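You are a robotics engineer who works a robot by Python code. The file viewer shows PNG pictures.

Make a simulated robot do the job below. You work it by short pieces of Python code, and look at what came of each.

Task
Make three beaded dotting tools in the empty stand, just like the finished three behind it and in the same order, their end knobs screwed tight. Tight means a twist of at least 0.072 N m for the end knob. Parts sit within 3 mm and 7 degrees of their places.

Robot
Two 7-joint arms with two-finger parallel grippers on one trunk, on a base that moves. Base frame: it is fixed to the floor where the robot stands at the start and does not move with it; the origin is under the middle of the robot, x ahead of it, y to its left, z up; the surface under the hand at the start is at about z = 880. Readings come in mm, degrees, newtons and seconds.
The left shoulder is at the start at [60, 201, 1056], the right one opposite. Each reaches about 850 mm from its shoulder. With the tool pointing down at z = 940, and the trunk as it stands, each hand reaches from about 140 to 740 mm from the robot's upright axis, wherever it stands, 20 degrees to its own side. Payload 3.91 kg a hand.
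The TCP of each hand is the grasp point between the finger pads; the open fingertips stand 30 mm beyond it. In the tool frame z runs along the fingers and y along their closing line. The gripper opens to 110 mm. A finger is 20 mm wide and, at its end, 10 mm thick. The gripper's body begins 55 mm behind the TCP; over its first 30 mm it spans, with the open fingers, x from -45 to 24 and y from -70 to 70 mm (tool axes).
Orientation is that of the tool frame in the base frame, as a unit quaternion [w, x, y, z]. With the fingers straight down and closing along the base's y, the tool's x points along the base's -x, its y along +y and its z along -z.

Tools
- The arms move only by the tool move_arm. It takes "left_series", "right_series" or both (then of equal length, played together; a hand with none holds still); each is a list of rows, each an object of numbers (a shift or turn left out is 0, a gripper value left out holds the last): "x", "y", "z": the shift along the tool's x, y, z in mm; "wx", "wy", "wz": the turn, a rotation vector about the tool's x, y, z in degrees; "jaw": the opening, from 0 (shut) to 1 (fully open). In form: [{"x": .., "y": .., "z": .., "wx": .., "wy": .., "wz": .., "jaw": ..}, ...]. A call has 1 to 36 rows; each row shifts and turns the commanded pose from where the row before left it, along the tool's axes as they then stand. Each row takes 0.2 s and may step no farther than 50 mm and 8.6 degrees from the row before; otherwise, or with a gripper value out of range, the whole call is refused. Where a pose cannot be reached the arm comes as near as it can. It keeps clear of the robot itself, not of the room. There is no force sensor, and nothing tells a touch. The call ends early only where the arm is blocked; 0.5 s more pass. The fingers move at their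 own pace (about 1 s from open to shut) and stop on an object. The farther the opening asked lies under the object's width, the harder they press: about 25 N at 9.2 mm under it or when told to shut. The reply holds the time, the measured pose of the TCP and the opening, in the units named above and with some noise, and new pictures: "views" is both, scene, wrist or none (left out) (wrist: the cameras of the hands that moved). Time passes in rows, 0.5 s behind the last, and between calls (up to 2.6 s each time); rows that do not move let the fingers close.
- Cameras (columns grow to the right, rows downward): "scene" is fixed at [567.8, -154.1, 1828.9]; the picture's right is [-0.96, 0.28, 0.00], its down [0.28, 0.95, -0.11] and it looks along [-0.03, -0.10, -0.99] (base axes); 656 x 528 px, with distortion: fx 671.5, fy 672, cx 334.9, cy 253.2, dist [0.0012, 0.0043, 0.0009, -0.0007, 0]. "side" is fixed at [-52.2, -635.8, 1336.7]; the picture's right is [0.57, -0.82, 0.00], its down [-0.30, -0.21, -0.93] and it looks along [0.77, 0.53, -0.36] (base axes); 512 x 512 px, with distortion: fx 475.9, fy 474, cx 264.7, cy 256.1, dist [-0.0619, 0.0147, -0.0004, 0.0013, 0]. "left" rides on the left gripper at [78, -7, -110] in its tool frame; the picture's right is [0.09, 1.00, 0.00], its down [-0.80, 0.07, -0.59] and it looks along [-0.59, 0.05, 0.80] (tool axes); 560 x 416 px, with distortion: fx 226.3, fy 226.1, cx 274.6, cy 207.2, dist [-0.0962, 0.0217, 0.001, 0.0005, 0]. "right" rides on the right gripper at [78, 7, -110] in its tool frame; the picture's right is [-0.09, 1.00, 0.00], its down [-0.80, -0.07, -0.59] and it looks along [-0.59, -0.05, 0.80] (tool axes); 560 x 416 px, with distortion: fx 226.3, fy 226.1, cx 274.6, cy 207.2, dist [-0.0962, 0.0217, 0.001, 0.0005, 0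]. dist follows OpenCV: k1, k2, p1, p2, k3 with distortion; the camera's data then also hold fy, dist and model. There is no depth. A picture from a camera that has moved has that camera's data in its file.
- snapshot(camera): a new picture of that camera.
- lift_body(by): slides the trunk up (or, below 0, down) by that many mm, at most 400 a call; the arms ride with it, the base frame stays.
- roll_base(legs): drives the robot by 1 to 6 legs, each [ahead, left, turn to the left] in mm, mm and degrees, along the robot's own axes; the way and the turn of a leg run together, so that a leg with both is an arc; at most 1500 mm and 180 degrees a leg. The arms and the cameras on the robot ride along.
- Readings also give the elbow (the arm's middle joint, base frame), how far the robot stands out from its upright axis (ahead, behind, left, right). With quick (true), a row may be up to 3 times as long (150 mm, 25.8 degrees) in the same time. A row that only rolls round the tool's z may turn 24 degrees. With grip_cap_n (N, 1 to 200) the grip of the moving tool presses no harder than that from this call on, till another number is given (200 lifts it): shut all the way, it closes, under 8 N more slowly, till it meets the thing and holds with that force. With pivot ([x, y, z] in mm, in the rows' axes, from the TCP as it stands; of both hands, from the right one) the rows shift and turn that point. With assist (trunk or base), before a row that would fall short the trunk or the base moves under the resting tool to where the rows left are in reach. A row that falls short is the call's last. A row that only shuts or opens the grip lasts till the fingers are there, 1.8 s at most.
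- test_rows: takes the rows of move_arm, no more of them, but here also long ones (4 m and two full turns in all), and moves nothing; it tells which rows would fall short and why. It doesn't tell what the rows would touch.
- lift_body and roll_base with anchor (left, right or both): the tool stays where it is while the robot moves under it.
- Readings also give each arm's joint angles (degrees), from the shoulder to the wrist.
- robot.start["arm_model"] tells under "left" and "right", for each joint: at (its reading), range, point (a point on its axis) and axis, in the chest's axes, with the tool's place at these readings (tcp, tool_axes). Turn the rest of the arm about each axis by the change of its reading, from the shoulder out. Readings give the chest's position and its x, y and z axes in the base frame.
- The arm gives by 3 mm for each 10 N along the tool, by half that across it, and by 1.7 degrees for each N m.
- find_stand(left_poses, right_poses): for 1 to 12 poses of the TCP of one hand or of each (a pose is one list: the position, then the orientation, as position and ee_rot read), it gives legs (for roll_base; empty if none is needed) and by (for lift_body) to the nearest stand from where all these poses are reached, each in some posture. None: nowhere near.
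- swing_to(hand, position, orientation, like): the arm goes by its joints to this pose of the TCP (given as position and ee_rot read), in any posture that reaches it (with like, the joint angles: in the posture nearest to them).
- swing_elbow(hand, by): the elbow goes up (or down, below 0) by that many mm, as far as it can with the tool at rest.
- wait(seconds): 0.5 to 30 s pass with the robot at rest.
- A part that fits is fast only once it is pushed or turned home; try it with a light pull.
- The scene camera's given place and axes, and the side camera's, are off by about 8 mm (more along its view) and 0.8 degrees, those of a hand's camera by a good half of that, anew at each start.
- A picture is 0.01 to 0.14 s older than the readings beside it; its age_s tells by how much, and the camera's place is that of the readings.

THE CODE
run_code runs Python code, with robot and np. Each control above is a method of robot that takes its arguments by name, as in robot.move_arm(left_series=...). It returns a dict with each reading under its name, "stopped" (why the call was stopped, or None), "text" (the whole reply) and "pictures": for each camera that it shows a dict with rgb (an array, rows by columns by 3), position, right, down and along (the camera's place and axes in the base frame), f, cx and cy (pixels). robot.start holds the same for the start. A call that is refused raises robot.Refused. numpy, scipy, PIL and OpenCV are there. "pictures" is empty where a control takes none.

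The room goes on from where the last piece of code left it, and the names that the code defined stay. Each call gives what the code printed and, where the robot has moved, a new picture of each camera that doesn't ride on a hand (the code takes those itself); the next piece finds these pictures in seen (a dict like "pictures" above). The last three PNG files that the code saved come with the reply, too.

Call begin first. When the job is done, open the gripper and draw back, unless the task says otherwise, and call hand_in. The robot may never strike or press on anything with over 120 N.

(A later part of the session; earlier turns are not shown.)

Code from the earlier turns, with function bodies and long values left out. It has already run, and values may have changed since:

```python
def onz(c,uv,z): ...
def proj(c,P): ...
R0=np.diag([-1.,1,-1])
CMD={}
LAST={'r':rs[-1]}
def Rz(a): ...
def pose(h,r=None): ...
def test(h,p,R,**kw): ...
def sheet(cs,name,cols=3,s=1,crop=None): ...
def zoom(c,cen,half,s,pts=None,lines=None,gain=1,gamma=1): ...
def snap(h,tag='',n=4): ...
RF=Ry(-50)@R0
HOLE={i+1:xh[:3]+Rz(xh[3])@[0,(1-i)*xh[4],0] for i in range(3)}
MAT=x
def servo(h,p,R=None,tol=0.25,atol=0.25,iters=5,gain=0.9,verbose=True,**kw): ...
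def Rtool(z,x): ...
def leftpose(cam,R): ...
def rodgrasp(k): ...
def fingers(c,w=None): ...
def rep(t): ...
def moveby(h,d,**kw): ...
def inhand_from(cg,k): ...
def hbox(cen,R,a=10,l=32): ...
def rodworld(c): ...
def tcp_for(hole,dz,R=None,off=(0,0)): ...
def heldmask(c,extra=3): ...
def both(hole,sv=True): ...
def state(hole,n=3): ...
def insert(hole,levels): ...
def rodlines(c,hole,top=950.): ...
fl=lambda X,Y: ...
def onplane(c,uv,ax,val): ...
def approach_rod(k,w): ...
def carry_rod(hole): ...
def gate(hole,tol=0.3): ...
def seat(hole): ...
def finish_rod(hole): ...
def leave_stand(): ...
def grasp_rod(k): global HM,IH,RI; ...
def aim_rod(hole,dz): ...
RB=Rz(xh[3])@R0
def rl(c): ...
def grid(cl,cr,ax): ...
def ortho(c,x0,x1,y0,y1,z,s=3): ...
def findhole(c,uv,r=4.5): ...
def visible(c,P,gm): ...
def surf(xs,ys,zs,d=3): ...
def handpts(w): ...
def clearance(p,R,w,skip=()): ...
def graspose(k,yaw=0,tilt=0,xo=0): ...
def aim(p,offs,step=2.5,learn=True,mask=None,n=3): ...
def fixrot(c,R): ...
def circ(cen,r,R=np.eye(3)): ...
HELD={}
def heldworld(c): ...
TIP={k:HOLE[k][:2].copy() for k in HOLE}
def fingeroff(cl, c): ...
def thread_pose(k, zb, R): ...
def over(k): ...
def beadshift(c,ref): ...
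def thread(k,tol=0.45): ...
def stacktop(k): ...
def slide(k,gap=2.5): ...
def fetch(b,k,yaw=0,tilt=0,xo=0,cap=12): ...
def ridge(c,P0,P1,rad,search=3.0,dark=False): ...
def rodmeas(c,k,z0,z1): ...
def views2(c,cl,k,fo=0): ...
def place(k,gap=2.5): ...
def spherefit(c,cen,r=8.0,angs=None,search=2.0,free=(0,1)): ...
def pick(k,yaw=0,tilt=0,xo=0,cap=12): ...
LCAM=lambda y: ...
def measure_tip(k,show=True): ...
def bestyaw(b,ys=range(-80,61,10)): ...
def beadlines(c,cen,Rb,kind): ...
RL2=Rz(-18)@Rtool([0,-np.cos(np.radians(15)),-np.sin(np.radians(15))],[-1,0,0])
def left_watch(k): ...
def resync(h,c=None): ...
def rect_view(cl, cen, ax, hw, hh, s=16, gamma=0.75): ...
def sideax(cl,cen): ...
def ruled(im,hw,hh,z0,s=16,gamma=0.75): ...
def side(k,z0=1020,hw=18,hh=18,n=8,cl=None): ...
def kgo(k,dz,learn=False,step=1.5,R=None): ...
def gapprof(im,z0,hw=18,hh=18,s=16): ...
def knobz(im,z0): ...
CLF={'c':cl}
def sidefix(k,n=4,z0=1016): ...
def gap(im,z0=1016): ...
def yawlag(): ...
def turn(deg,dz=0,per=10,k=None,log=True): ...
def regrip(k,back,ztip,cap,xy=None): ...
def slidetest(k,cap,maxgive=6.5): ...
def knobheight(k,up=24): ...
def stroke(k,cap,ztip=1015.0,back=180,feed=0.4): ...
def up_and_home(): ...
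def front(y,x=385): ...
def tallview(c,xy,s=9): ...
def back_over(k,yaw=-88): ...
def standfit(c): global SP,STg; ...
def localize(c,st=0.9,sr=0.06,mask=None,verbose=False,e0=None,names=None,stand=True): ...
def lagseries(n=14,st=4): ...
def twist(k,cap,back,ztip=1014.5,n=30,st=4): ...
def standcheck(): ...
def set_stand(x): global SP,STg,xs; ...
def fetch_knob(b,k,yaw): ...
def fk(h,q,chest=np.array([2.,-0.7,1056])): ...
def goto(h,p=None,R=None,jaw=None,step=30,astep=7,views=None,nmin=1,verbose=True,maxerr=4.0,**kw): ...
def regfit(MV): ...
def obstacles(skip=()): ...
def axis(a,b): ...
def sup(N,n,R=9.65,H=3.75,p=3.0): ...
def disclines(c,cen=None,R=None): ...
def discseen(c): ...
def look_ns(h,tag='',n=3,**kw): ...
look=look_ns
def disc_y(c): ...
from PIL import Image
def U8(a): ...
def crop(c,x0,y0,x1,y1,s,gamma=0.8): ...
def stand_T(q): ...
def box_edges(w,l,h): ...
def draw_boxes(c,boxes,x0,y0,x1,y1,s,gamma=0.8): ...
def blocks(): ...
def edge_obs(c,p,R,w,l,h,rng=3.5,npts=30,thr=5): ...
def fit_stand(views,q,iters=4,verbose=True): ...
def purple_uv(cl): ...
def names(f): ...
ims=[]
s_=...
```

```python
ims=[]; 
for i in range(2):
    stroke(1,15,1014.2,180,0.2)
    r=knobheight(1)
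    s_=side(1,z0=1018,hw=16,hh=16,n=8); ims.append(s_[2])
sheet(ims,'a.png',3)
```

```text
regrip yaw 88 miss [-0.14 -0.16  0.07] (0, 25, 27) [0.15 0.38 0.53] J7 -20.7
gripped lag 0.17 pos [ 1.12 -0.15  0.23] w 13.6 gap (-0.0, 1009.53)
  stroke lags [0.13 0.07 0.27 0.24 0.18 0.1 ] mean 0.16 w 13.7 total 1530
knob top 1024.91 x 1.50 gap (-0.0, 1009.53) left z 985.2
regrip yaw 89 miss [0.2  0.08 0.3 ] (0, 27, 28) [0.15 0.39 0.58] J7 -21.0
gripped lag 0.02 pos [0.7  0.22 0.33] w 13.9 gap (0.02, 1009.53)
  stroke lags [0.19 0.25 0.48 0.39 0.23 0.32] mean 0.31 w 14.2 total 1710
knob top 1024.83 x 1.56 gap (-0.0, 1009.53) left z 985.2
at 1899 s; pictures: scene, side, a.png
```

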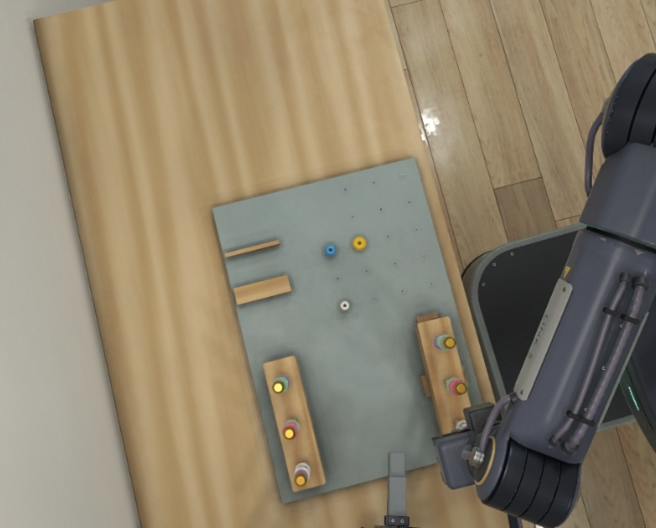

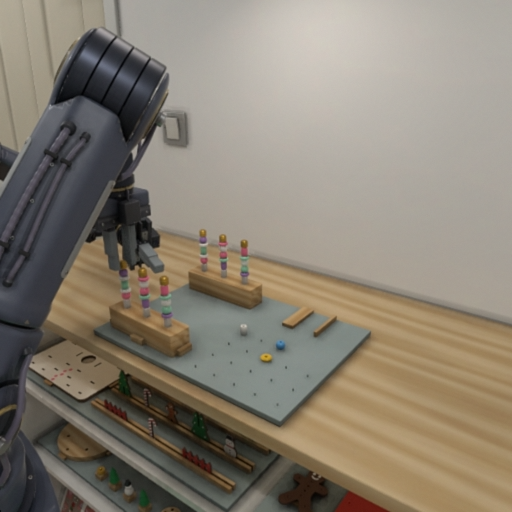

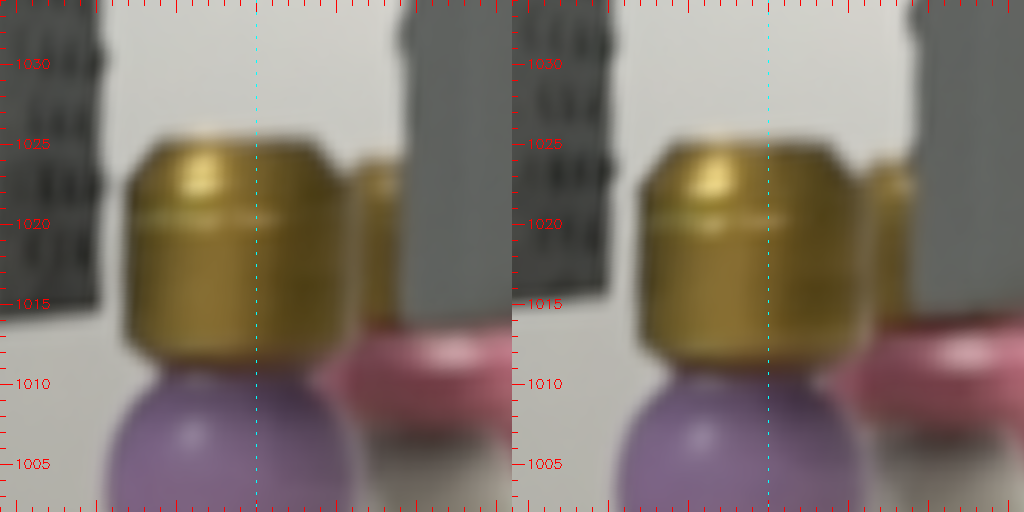

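```python
r=twist(1,23,180,ztip=1014.2)
r=knobheight(1)
s_=side(1,z0=1018,hw=16,hh=16,n=8); sheet([s_[2]],'a.png',1)
```

```text
regrip yaw 89 miss [0.   0.38 0.07] (0, 26, 28) [0.16 0.39 0.54] J7 -20.7
gripped lag 0.22 pos [0.35 2.15 1.16] w 13.9 gap (1.09, 1009.53)
  gripped -0.062 open 0.170 deg -> twist 0.137 +- 0.024 N m; halves 0.088 0.185
knob top 1024.71 x 1.50 gap (-0.32, 1009.53) left z 985.2
at 1951 s; pictures: scene, side, a.png
```

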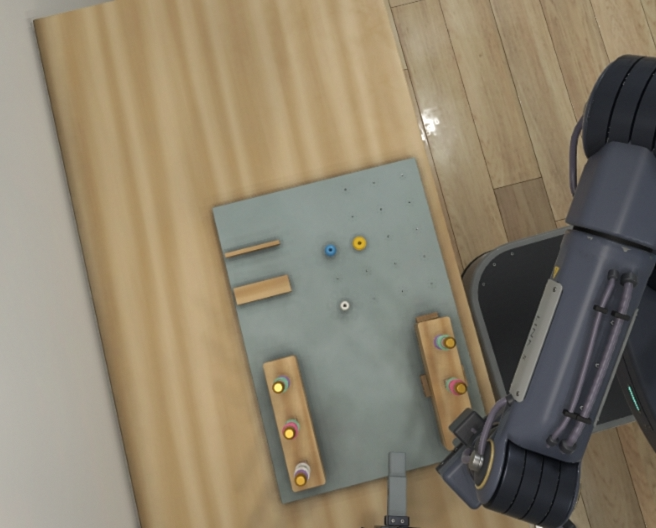

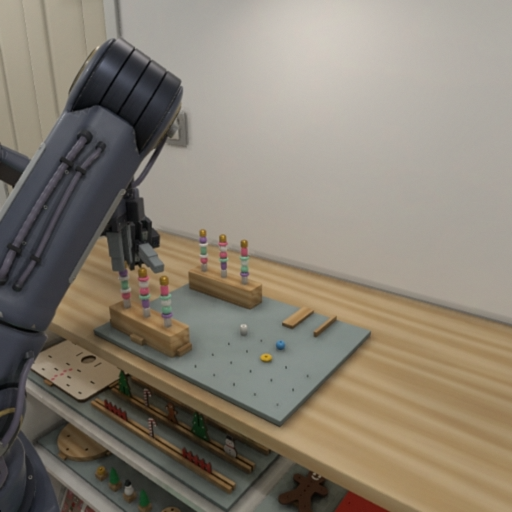

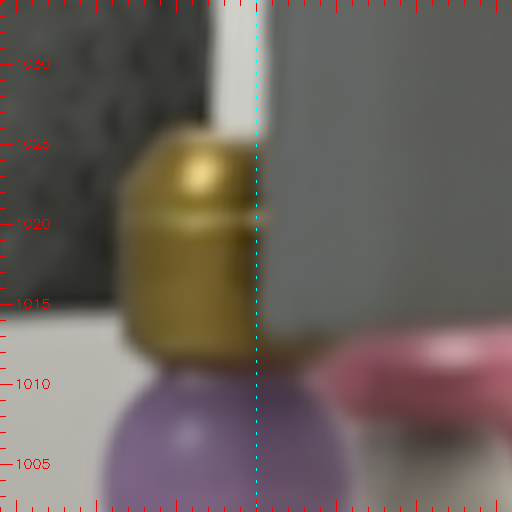

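```python
Rc=CMD['right'][1]; yaw=np.degrees(np.arctan2(-Rc[1,0],-Rc[0,0])); print(yaw)
r=twist(1,23,89-yaw,ztip=1014.2)
r=knobheight(1)
s_=side(1,z0=1018,hw=16,hh=16,n=8); sheet([s_[2]],'a.png',1)
```

```text
-61.39711417122058
regrip yaw 89 miss [ 0.15 -0.34  0.07] (0, 26, 29) [0.15 0.36 0.53] J7 -20.9
gripped lag 0.09 pos [-0.46  0.6   1.11] w 13.7 gap (1.95, 1009.59)
  gripped -0.094 open 0.131 deg -> twist 0.132 +- 0.018 N m; halves 0.145 0.119
knob top 1024.71 x 1.56 gap (-0.16, 1009.53) left z 985.2
at 2003 s; pictures: scene, side, a.png
```

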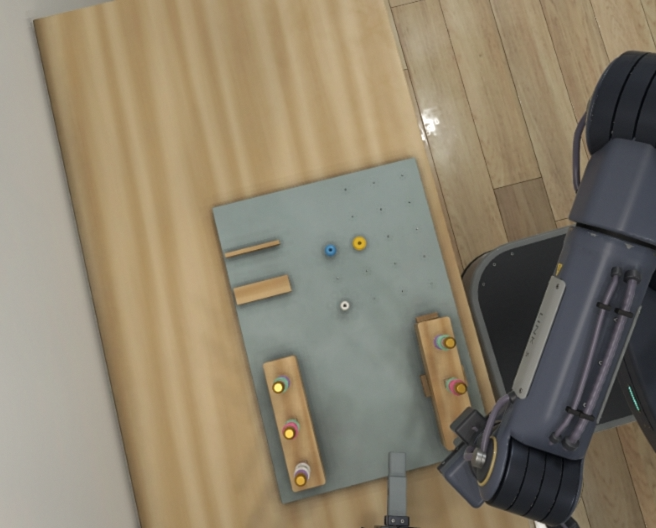

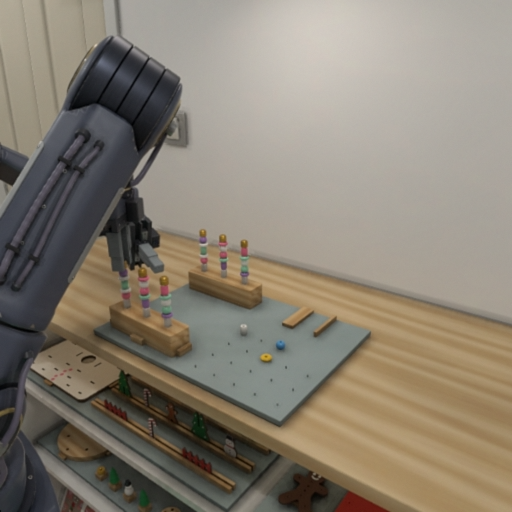

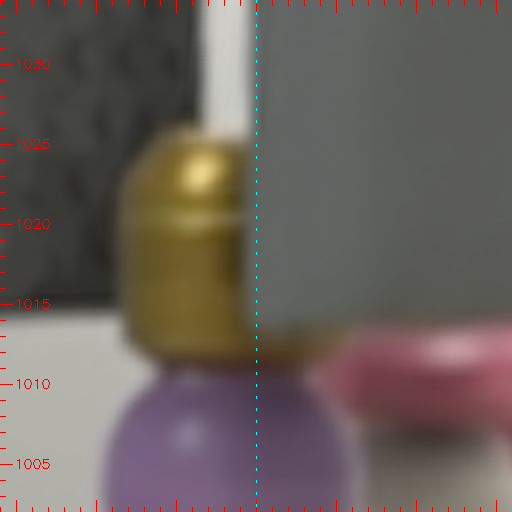

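```python
up_and_home()
x=standcheck(); set_stand(x[0])
left_watch(3)
goto('right',np.r_[TIP[3],1090],RB,jaw=24/110,step=20)
goto('right',np.r_[TIP[3],1070],RB,step=10)
c=look('right',n=8,verbose=True)
s_=side(3,z0=1018,hw=16,hh=16,n=8); CLF['c']=s_[0]
cen=np.r_[TIP[3],1018.3]
sheet([s_[2],zoom(c,proj(c,cen),18,14,lines=beadlines(c,cen,np.eye(3),'k'),gamma=0.7)],'a.png',2)
```

```text
loc (2, 0, 39) res 0.07 dev [ 1.24  0.08 -0.39 -0.01 -0.01  0.02] sd [0.33 0.31 0.29]
loc (3, 0, 44) res 0.12 dev [ 0.72 -0.19 -1.73 -0.   -0.01  0.02] sd [0.33 0.29 0.3 ]
stand now [442.99 -44.3   -3.25] was [443.01 -44.5   -3.24] 0.14376300130231315
{1: array([446.44,  10.7 , 934.07]), 2: array([443.36, -44.19, 934.07]), 3: array([440.27, -99.09, 934.07])} {1: array([446.43,  10.9 ]), 2: array([443.29, -44.16]), 3: array([439.76, -98.81])}
right at [ 441.2  -99.5 1090.4] err [ 1.44 -0.69  0.4 ] [-0.11  0.   -0.38] w 24.0
right at [ 441.4  -99.7 1071.8] err [ 1.64 -0.89  1.8 ] [-0.11  0.23 -0.27] w 24.0
loc (2, 35, 38) res 0.15 dev [ 0.42  0.24 -0.13  0.04  0.01  0.05] sd [0.16 0.21 0.22]
at 2013 s; pictures: scene, side, a.png
```

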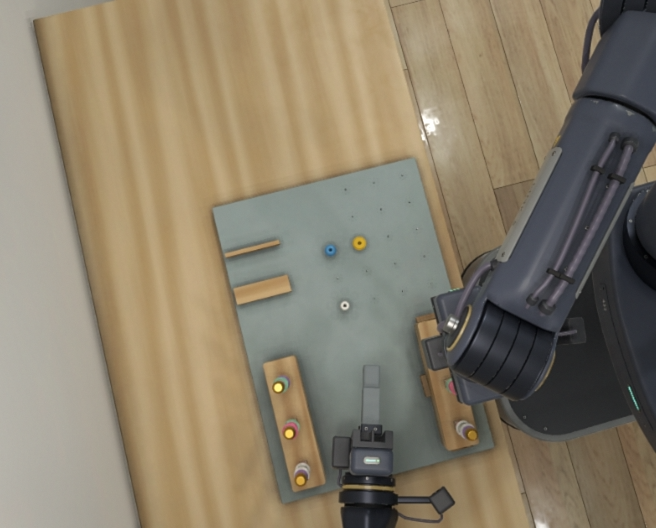

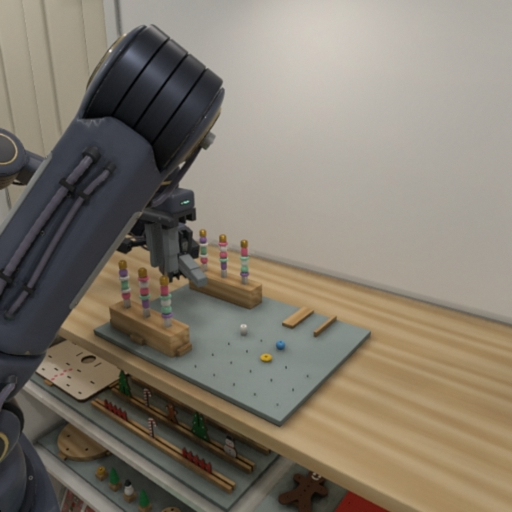

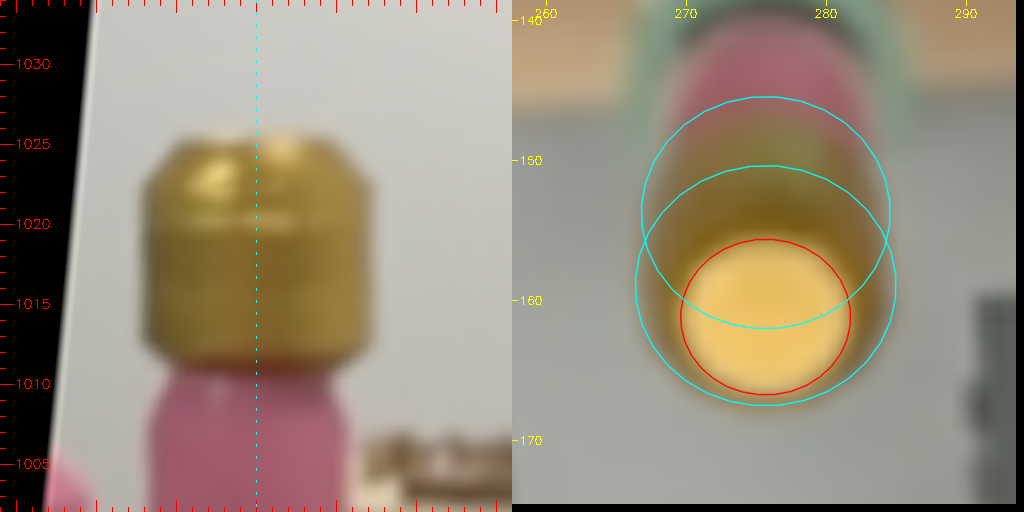

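```python
back_over(3)
r=knobheight(3)
Rc=CMD['right'][1]; yaw=np.degrees(np.arctan2(-Rc[1,0],-Rc[0,0])); print(CMD['right'][0],yaw)
r=twist(3,23,89-yaw,ztip=1014.3)
r=knobheight(3)
up_and_home()
s_=side(3,z0=1018,hw=16,hh=16,n=8); sheet([s_[2]],'a.png',1)
```

```text
[ 439.14  -98.97 1066.95]
knob top 1025.22 x 0.00 gap (0.04, 1009.53) left z 985.1
[ 439.76  -98.81 1045.  ] -1.4533800248437707
regrip yaw 89 miss [-0.09 -0.11 -0.15] (1, 17, 18) [0.17 0.18 0.35] J7 -31.9
gripped lag -0.08 pos [ 1.4   0.4  -0.18] w 13.9 gap (0.05, 1009.53)
  gripped -0.143 open 0.082 deg -> twist 0.132 +- 0.018 N m; halves 0.126 0.139
knob top 1025.16 x -0.06 gap (0.08, 1009.53) left z 985.1
at 2077 s; pictures: scene, side, a.png
```

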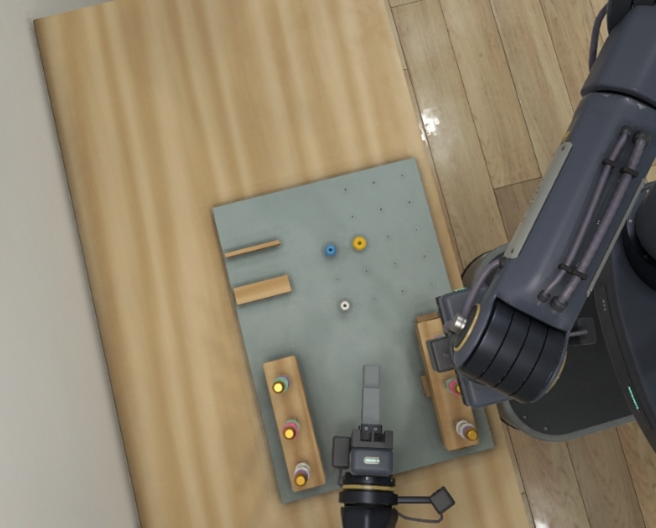

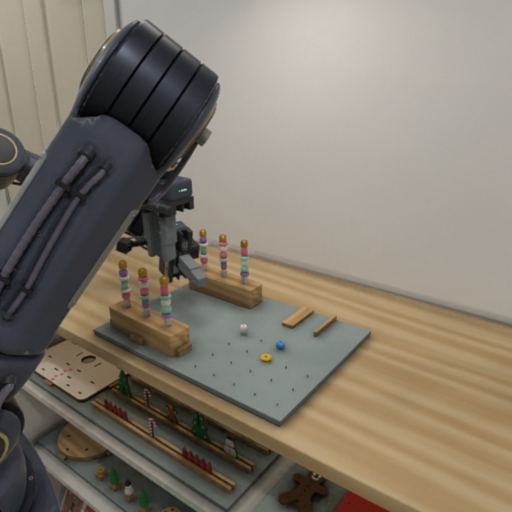

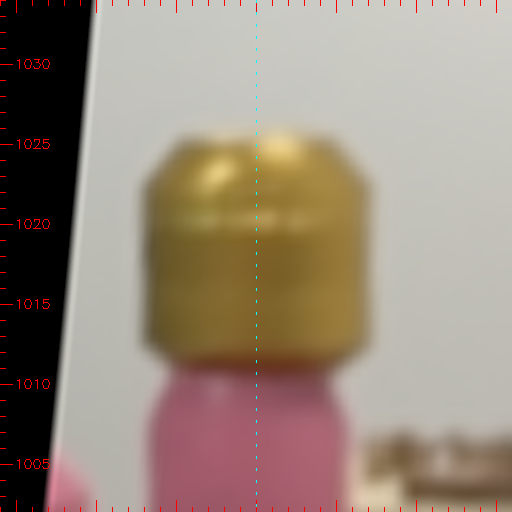

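```python
goto('left',leftpose([500,240,1020],RL2),RL2,step=25)
ims=[]; FC=[]
for k in (1,2,3):
    c=front(HOLE[k][1]-7); FC.append(c)
    ims.append(tallview(c,HOLE[k][:2]))
sheet(ims,'a.png',3)
crop(FC[1],140,0,420,220,4).rotate(180).save('b.png')
s0=robot.start['pictures']['scene']; s1=snap('scene',n=6)
im=Image.new('RGB',(1200,1300))
for i,s in enumerate((s0,s1)):
    im.paste(crop(s,200,140,500,510,2),(600*i,0))
im=im.crop((0,0,1200,740)); im.save('c.png')
```

```text
left at [544.1 111.7 985.8] err [0.35 0.9  1.25] [ 0.    0.12 -0.37] w 0.0
loc (2, 0, 67) res 0.18 dev [ 0.85  0.    0.7  -0.02 -0.03  0.03] sd [0.37 0.28 0.28]
loc (2, 0, 48) res 0.15 dev [-0.31 -0.65  0.92 -0.01 -0.02  0.01] sd [0.41 0.34 0.22]
loc (2, 0, 61) res 0.18 dev [-0.34 -0.51 -0.42 -0.04 -0.02  0.01] sd [0.42 0.35 0.2 ]
at 2090 s; pictures: scene, side, a.png, b.png, c.png
```

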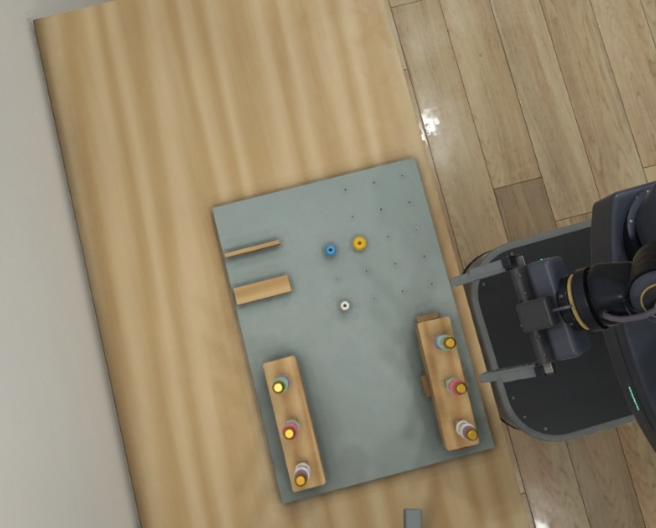

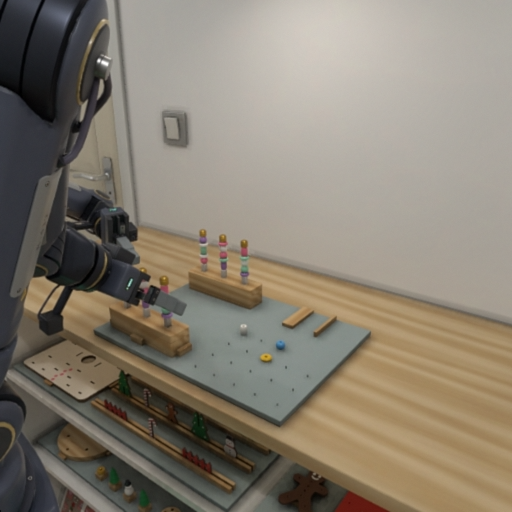

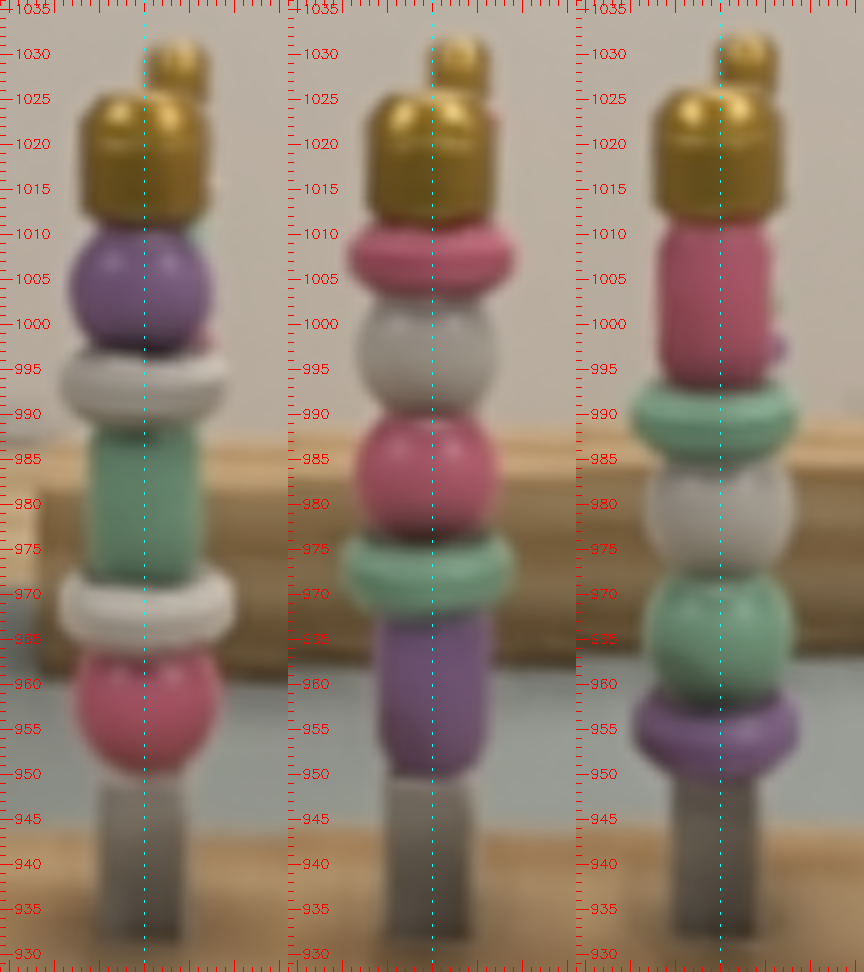

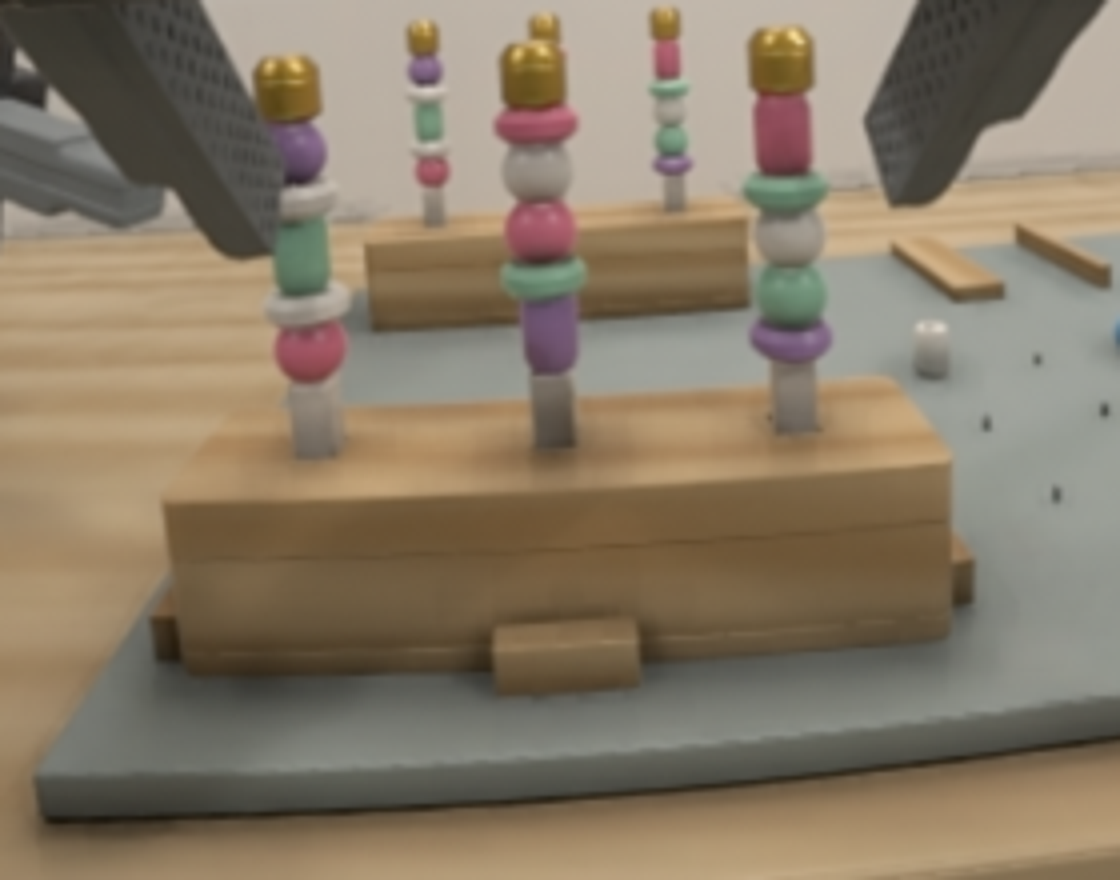

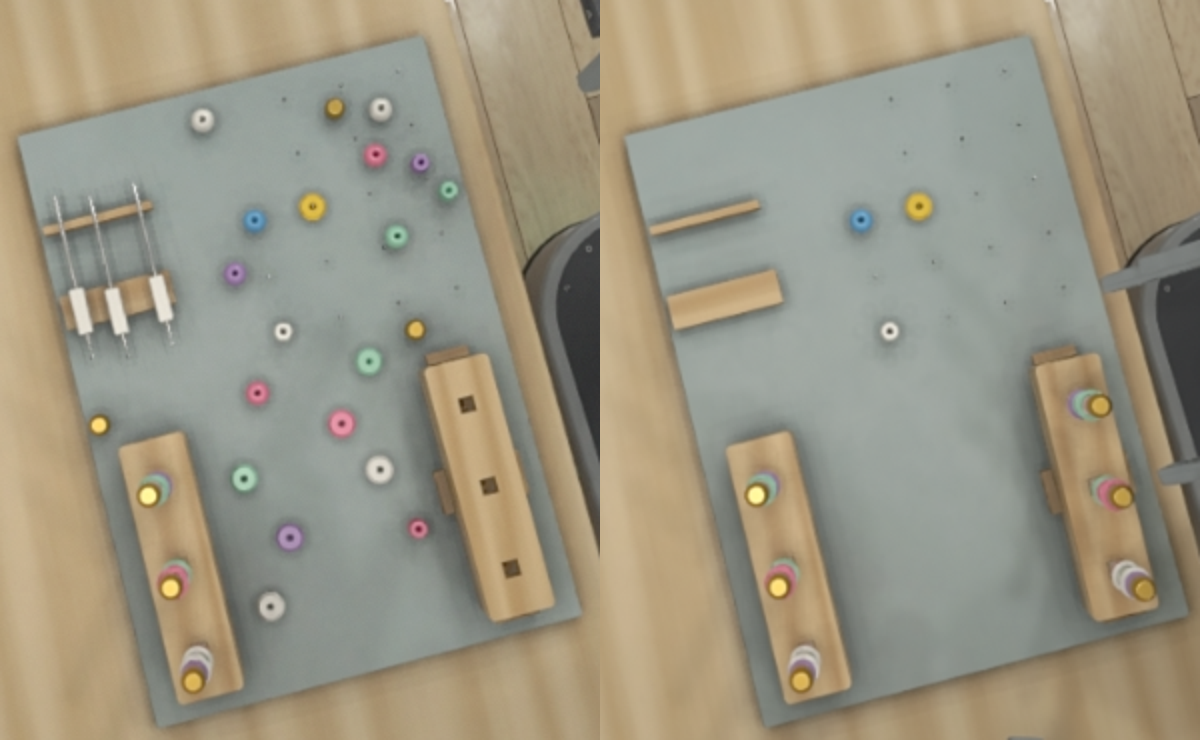

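```python
import cv2
def gray(s): return cv2.GaussianBlur(s['rgb'].astype(np.float32)@np.array([0.6,0.0,-0.6],np.float32)+s['rgb'].astype(np.float32).mean(2)*0.4,(0,0),0.8)
G0=gray(s0)
PT={'corner_rr':((213,208),892,9),'corner_rf':((410,160),892,8),'corner_lr':((281,500),892,8),'corner_lf':((486,446),892,6),'yd':((356,243),899,10),'blue':((327,250),905,9),'fin3':((276,386),1020,12),'fin1':((298,478),1020,12)}
def matshift(verbose=True):
    s=snap('scene',n=8); G=gray(s); X=[];D=[]
    for k,((u,v),z,h) in PT.items():
        T=G0[v-h:v+h+1,u-h:u+h+1]; S=G[v-h-7:v+h+8,u-h-7:u+h+8]
        T=cv2.resize(T,None,fx=8,fy=8,interpolation=cv2.INTER_CUBIC); S=cv2.resize(S,None,fx=8,fy=8,interpolation=cv2.INTER_CUBIC)
        m=cv2.matchTemplate(S,T,cv2.TM_CCOEFF_NORMED); _,q_,_,l=cv2.minMaxLoc(m); d=np.array(l)/8-7
        a=onz(s0,np.array([u,v],float),z); b=onz(s0,np.array([u,v])+d,z)
        if verbose: print(k,'q %.2f'%q_,a[:2].round(0),(b-a)[:2].round(2))
        if q_>0.9: X.append(a[:2]); D.append((b-a)[:2])
    X=np.array(X)-[445,-44]; D=np.array(D)
    A=np.zeros((2*len(X),3)); A[0::2,0]=1; A[1::2,1]=1; A[0::2,2]=-X[:,1]; A[1::2,2]=X[:,0]
    sol=np.linalg.lstsq(A,D.ravel(),rcond=None)[0]
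    print('mat shift at the stand',sol[:2].round(2),'yaw %.2f'%np.degrees(sol[2]),'n',len(X))
    return sol
sol=matshift()
# mat edge seen from the front
c=FC[2]
def matfront(y): 
    Rm=Rz(MAT[3])[:2,:2]; e=np.array(MAT[:2])+Rm@np.array([-MAT[4]/2,0]); t=Rm@np.array([0,1.]); return e[0]+t[0]*(y-e[1])/t[1]
xf=matfront(-146); print('mat front x',xf)
im=rect_view(c,np.array([xf,-146,887.]),np.array([0,-1.,0]),25,14,14)
sheet([ruled(im,25,14,887,14,0.85)],'a.png',1)
```

```text
corner_rr q 1.00 [ 686. -362.] [-4.79  1.23]
corner_rf q 1.00 [ 398. -349.] [-4.72  1.02]
corner_lr q 1.00 [704.  48.] [-5.84  2.25]
corner_lf q 1.00 [417.  60.] [-6.18  0.8 ]
yd q 1.00 [ 507. -256.] [-4.45  0.95]
blue q 1.00 [ 548. -258.] [-4.25  0.9 ]
fin3 q 1.00 [ 655. -106.] [-4.48  1.03]
fin1 q 0.99 [659.   3.] [-4.46  0.88]
mat shift at the stand [-5.15  0.83] yaw 0.14 n 8
mat front x 395.98309348940427
at 2090 s; pictures: a.png
```

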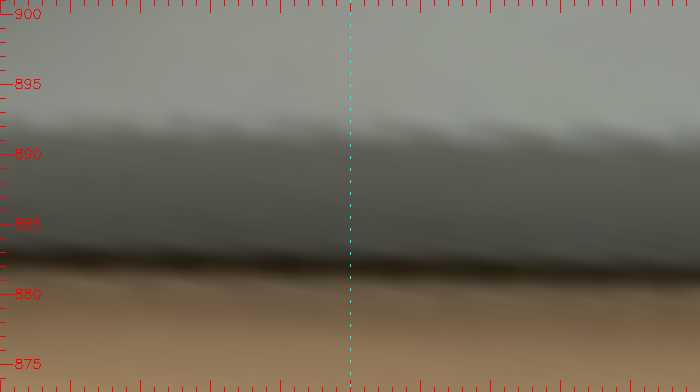

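```python
del PT['corner_lr'],PT['corner_lf']
RM=Rz(-91.45)@R0
goto('right',np.array([385,-106,1090.]),RF,step=20)
print(test('right',np.array([379,-150,1090.]),RM))
goto('right',np.array([379,-150,1090.]),RM,jaw=0,step=20,grip_cap_n=10)
print(test('right',np.array([379,-150,914.5]),RM))
goto('right',np.array([379,-150,1000.]),RM,step=20)
c=look('right',n=4,verbose=True); print(c['tcp'])
goto('right',np.array([379,-150,930.]),RM,step=15)
c=look('right',n=4,verbose=True); print(c['tcp'],c['tcp']-CMD['right'][0])
crop(c,0,0,560,300,2).save('a.png')
crop(snap('side'),60,220,260,400,5).save('b.png')
```

```text
right at [ 386.  -105.7 1091. ] err [1.  0.3 1. ] [ 0.15  0.1  -0.06] w 110.0
every row is in reach
right at [ 381.9 -150.2 1089.8] err [ 2.9 -0.2 -0.2] [ 0.41  0.24 -0.49] w 45.7
every row is in reach
right at [ 380.1 -150.5 1000.2] err [ 1.1 -0.5  0.2] [ 0.    0.16 -0.17] w 4.1
loc (2, 16, 13) res 0.24 dev [ 0.95 -0.78  0.01  0.02 -0.04  0.  ] sd [0.12 0.18 0.37]
[ 380.23 -151.02 1000.96]
right at [ 379.5 -150.5  929. ] err [ 0.5 -0.5 -1. ] [ 0.16  0.16 -0.17] w 0.2
loc (0, 0, 8) res 0.26 dev [ 0.32  0.    0.66 -0.01 -0.02  0.01] sd [0.79 0.77 0.54]
[ 379.88 -150.59  930.34] [ 0.88 -0.59  0.34]
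at 2098 s; pictures: scene, side, a.png, b.png
```

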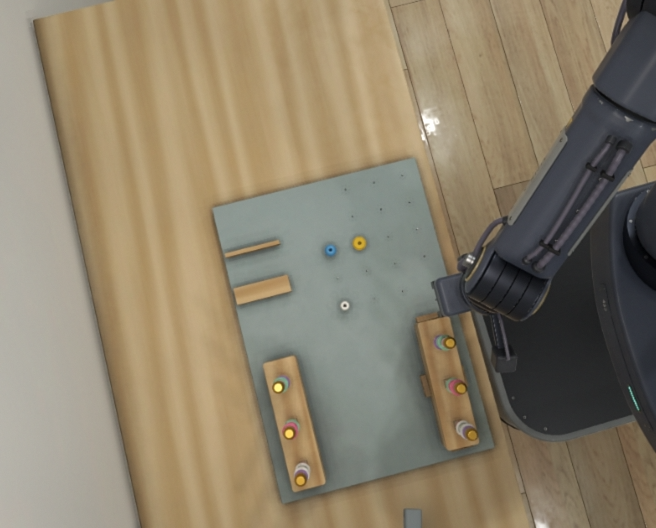

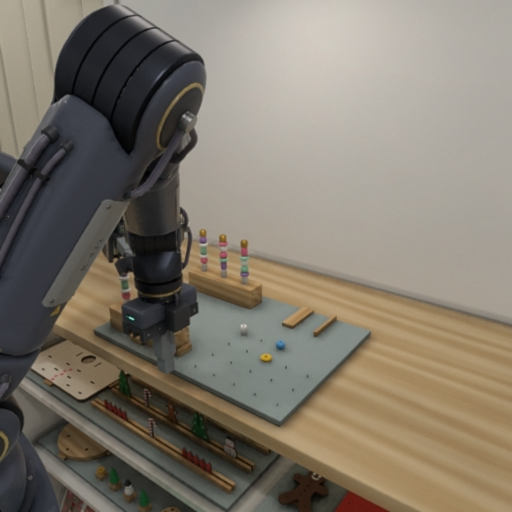

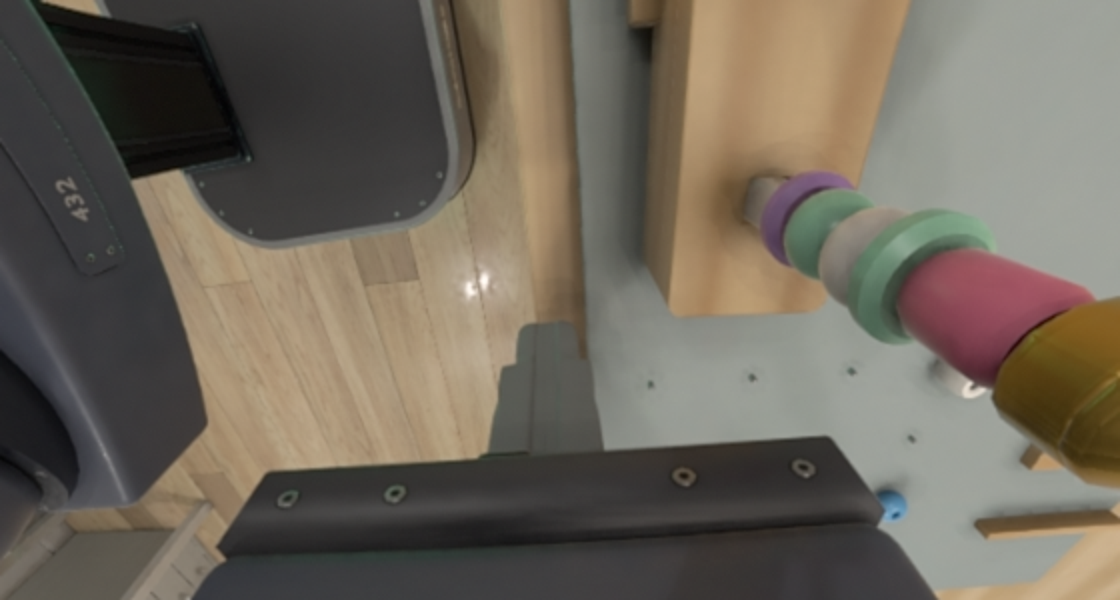

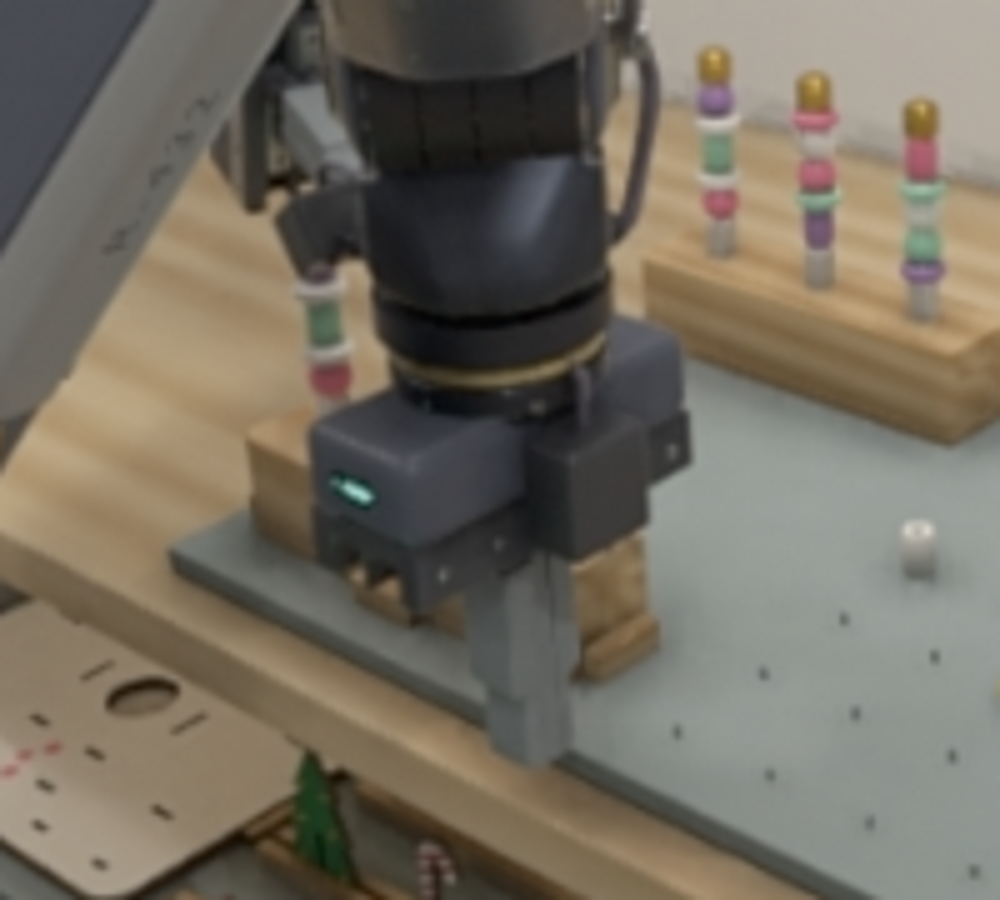

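```python
goto('right',np.array([379.5,-150,915.]),RM,step=4)
goto('right',np.array([383.5,-150,915.]),RM,step=1.5)
for i in range(12):
    moveby('right',np.array([1.0,-0.1,0]),step=1,verbose=False)
    sol=matshift(False); e=pose('right')[0]-CMD['right'][0]
    print(i,'cmd x %.1f'%CMD['right'][0][0],'give',e.round(1))
    if sol[0]>-0.6 or e[0]<-3.0: break
moveby('right',np.array([-6.0,0,0]),step=2,verbose=False)
sol=matshift()
c=snap('right'); crop(c,0,0,560,300,2).save('a.png')
```

```text
right at [ 379.6 -150.9  914.2] err [ 0.1 -0.9 -0.8] [ 0.16  0.16 -0.17] w 0.2
right at [ 383.6 -150.1  914.4] err [ 0.1 -0.1 -0.6] [ 0.16  0.16 -0.17] w 0.2
mat shift at the stand [-4.47  0.91] yaw 0.01 n 6
0 cmd x 384.5 give [ 0.8  0.  -1.5]
mat shift at the stand [-4.47  0.91] yaw 0.01 n 6
1 cmd x 385.5 give [-0.4  0.  -1.9]
mat shift at the stand [-4.47  0.91] yaw 0.01 n 6
2 cmd x 386.5 give [-1.3  0.1 -1.9]
mat shift at the stand [-4.46  0.89] yaw 0.02 n 6
3 cmd x 387.5 give [-2.2  0.2 -1.8]
mat shift at the stand [-4.46  0.89] yaw 0.02 n 6
4 cmd x 388.5 give [-3.1  0.3 -1.8]
corner_rr q 1.00 [ 686. -362.] [-4.79  1.23]
corner_rf q 1.00 [ 398. -349.] [-4.26  0.69]
yd q 1.00 [ 507. -256.] [-4.28  0.9 ]
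blue q 1.00 [ 548. -258.] [-4.25  0.9 ]
fin3 q 1.00 [ 655. -106.] [-4.34  0.99]
fin1 q 0.99 [659.   3.] [-4.46  0.88]
mat shift at the stand [-4.46  0.89] yaw 0.02 n 6
at 2104 s; pictures: scene, side, a.png
```

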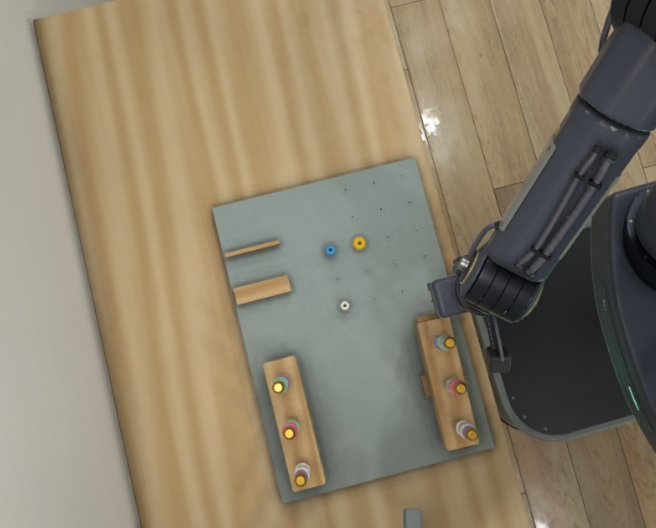

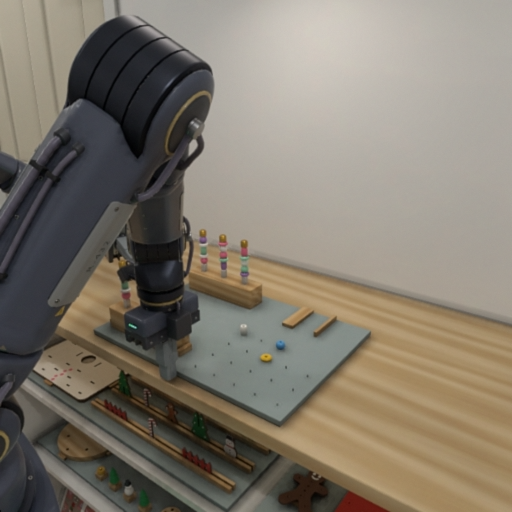

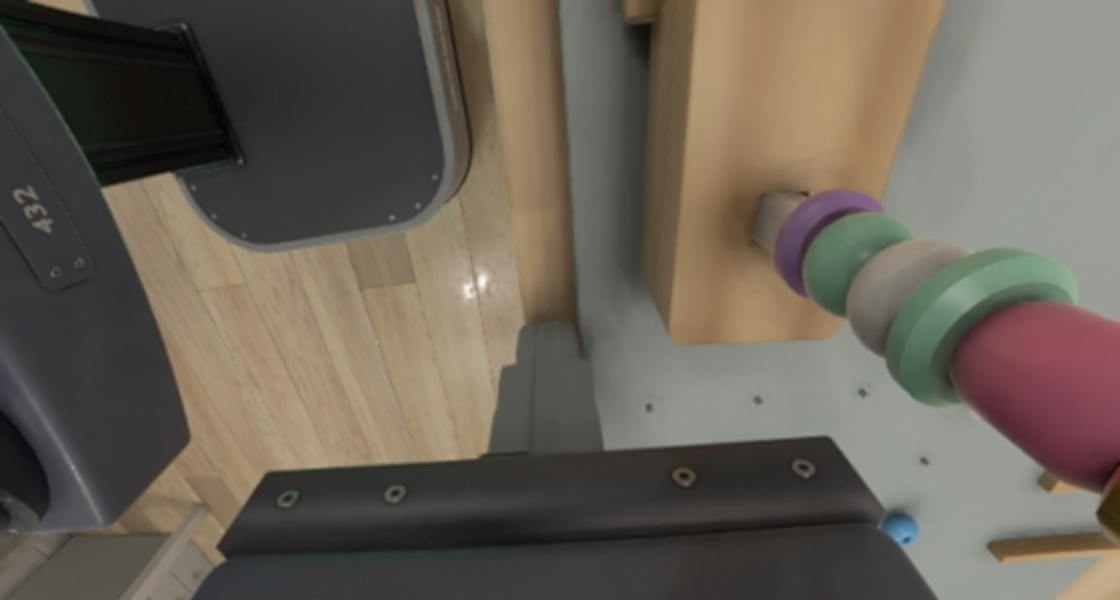

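```python
goto('right',np.array([383.5,-150.5,915.6]),RM,step=1.5)
goto('right',np.array([387.5,-150.5,915.6]),RM,step=1)
for i in range(12):
    moveby('right',np.array([0.8,-0.1,0]),step=1,verbose=False)
    sol=matshift(False); e=pose('right')[0]-CMD['right'][0]
    print(i,'cmd x %.1f'%CMD['right'][0][0],'give',e.round(1))
    if sol[0]>-0.6 or e[0]<-4.8: break
moveby('right',np.array([-9.0,0,0]),step=2,verbose=False)
sol=matshift()
c=snap('right'); crop(c,0,0,560,300,2).save('a.png')
```

```text
right at [ 383.7 -150.8  914.6] err [ 0.2 -0.3 -1. ] [ 0.33  0.16 -0.33] w 0.2
right at [ 384.9 -150.6  914.4] err [-2.6 -0.1 -1.2] [ 0.33  0.16 -0.25] w 0.2
mat shift at the stand [-4.44  0.87] yaw 0.02 n 6
0 cmd x 388.3 give [-3.4  0.  -1.2]
mat shift at the stand [-4.44  0.87] yaw 0.02 n 6
1 cmd x 389.1 give [-4.   0.1 -1.2]
mat shift at the stand [-4.44  0.87] yaw 0.02 n 6
2 cmd x 389.9 give [-4.7  0.2 -1.1]
mat shift at the stand [-4.44  0.87] yaw 0.02 n 6
3 cmd x 390.7 give [-5.5  0.3 -1.1]
clock: 2108.2
left_position: [545.3, 111.7, 986.2]
left_ee_rot: [-0.098, 0.126, 0.783, -0.601]
left_width: 0.0
left_joint angles: [13.8, 58.0, 7.3, 63.3, 40.1, 92.6, -33.1]
left_elbow: [339.9, 325.4, 1200.4]
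right_position: [383.2, -151.6, 915.6]
right_ee_rot: [-0.002, 0.718, 0.697, 0.001]
right_width: 0.2
right_joint angles: [8.3, 28.8, 24.7, 119.0, -42.9, 48.7, 138.8]
right_elbow: [221.6, -323.9, 1326.1]
right joints allow a turn about the tool's z of: [130.0, -330.0]
trunk travel left (down, up): [-500.0, 90.0]
robot x, y, heading: [1.4, 0.9, 0.1]
stands out: [666.0, 287.0, 397.0, 398.0]
chest position: [2.4, 0.4, 1056.5]
chest axes: [[1.0, 0.0001, -0.0023], [-0.0001, 1.0, -0.0002], [0.0023, 0.0002, 1.0]] (array([ 1.5, -0.7,  0. ]), array([ 0.24,  0.08, -0.25]))
Traceback (most recent call last):
  File "code137", line 9, in <module>
    moveby('right',np.array([-9.0,0,0]),step=2,verbose=False)
    ~~~~~~^^^^^^^^^^^^^^^^^^^^^^^^^^^^^^^^^^^^^^^^^^^^^^^^^^^
  File "code20", line 3, in moveby
    kw.setdefault('verbose',False); return goto(h,CMD[h][0]+np.array(d,float),**kw)
                                           ~~~~^^^^^^^^^^^^^^^^^^^^^^^^^^^^^^^^^^^^
  File "code81", line 17, in goto
    print(r['text'],e); resync(h); raise Stop('did not arrive')
                                   ^^^^^^^^^^^^^^^^^^^^^^^^^^^^
Stop: did not arrive
at 2108 s; pictures: scene, side
```

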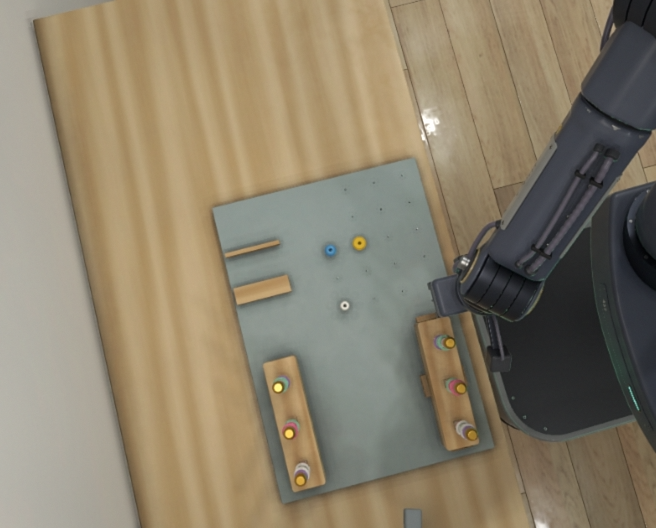

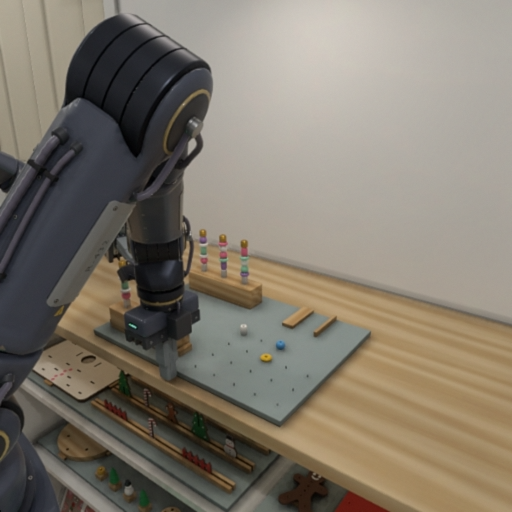

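```python
resync('right'); print(CMD['right'][0])
goto('right',np.array([377,-153,917.]),RM,step=2)
goto('right',np.array([377,-153,1090.]),RM,step=15)
sol=matshift(False)
goto('right',np.array([385,-106,1090.]),RF,step=20)
ims=[]; FC=[]
for k in (3,2,1):
    c=front(HOLE[k][1]-7); FC.append(c)
    ims.append(tallview(c,HOLE[k][:2]))
sheet(ims[::-1],'a.png',3)
c=front(-22); crop(c,130,0,430,220,4).rotate(180).save('b.png')
```

```text
[ 381.52 -151.2   914.57]
right at [ 377.6 -152.   917. ] err [0.6 1.  0. ] [-0.41 -0.08 -0.17] w 0.2
right at [ 377.9 -152.4 1091.3] err [0.9 0.6 1.3] [-0.33 -0.16 -0.17] w 0.2
mat shift at the stand [-4.45  0.92] yaw 0.02 n 6
right at [ 384.8 -105.  1088.9] err [-0.2  1.  -1.1] [-0.42  0.05 -0.19] w 0.2
loc (2, 0, 60) res 0.14 dev [ 0.84  0.71 -0.02  0.01 -0.01  0.03] sd [0.44 0.34 0.2 ]
loc (2, 0, 48) res 0.14 dev [ 0.66 -0.79 -0.86 -0.01 -0.06  0.04] sd [0.47 0.36 0.25]
loc (2, 0, 65) res 0.17 dev [ 0.81 -0.06 -0.03  0.   -0.03  0.04] sd [0.37 0.28 0.27]
loc (2, 0, 53) res 0.14 dev [ 1.21  0.2   0.01  0.   -0.03  0.02] sd [0.41 0.31 0.25]
at 2128 s; pictures: scene, side, a.png, b.png
```

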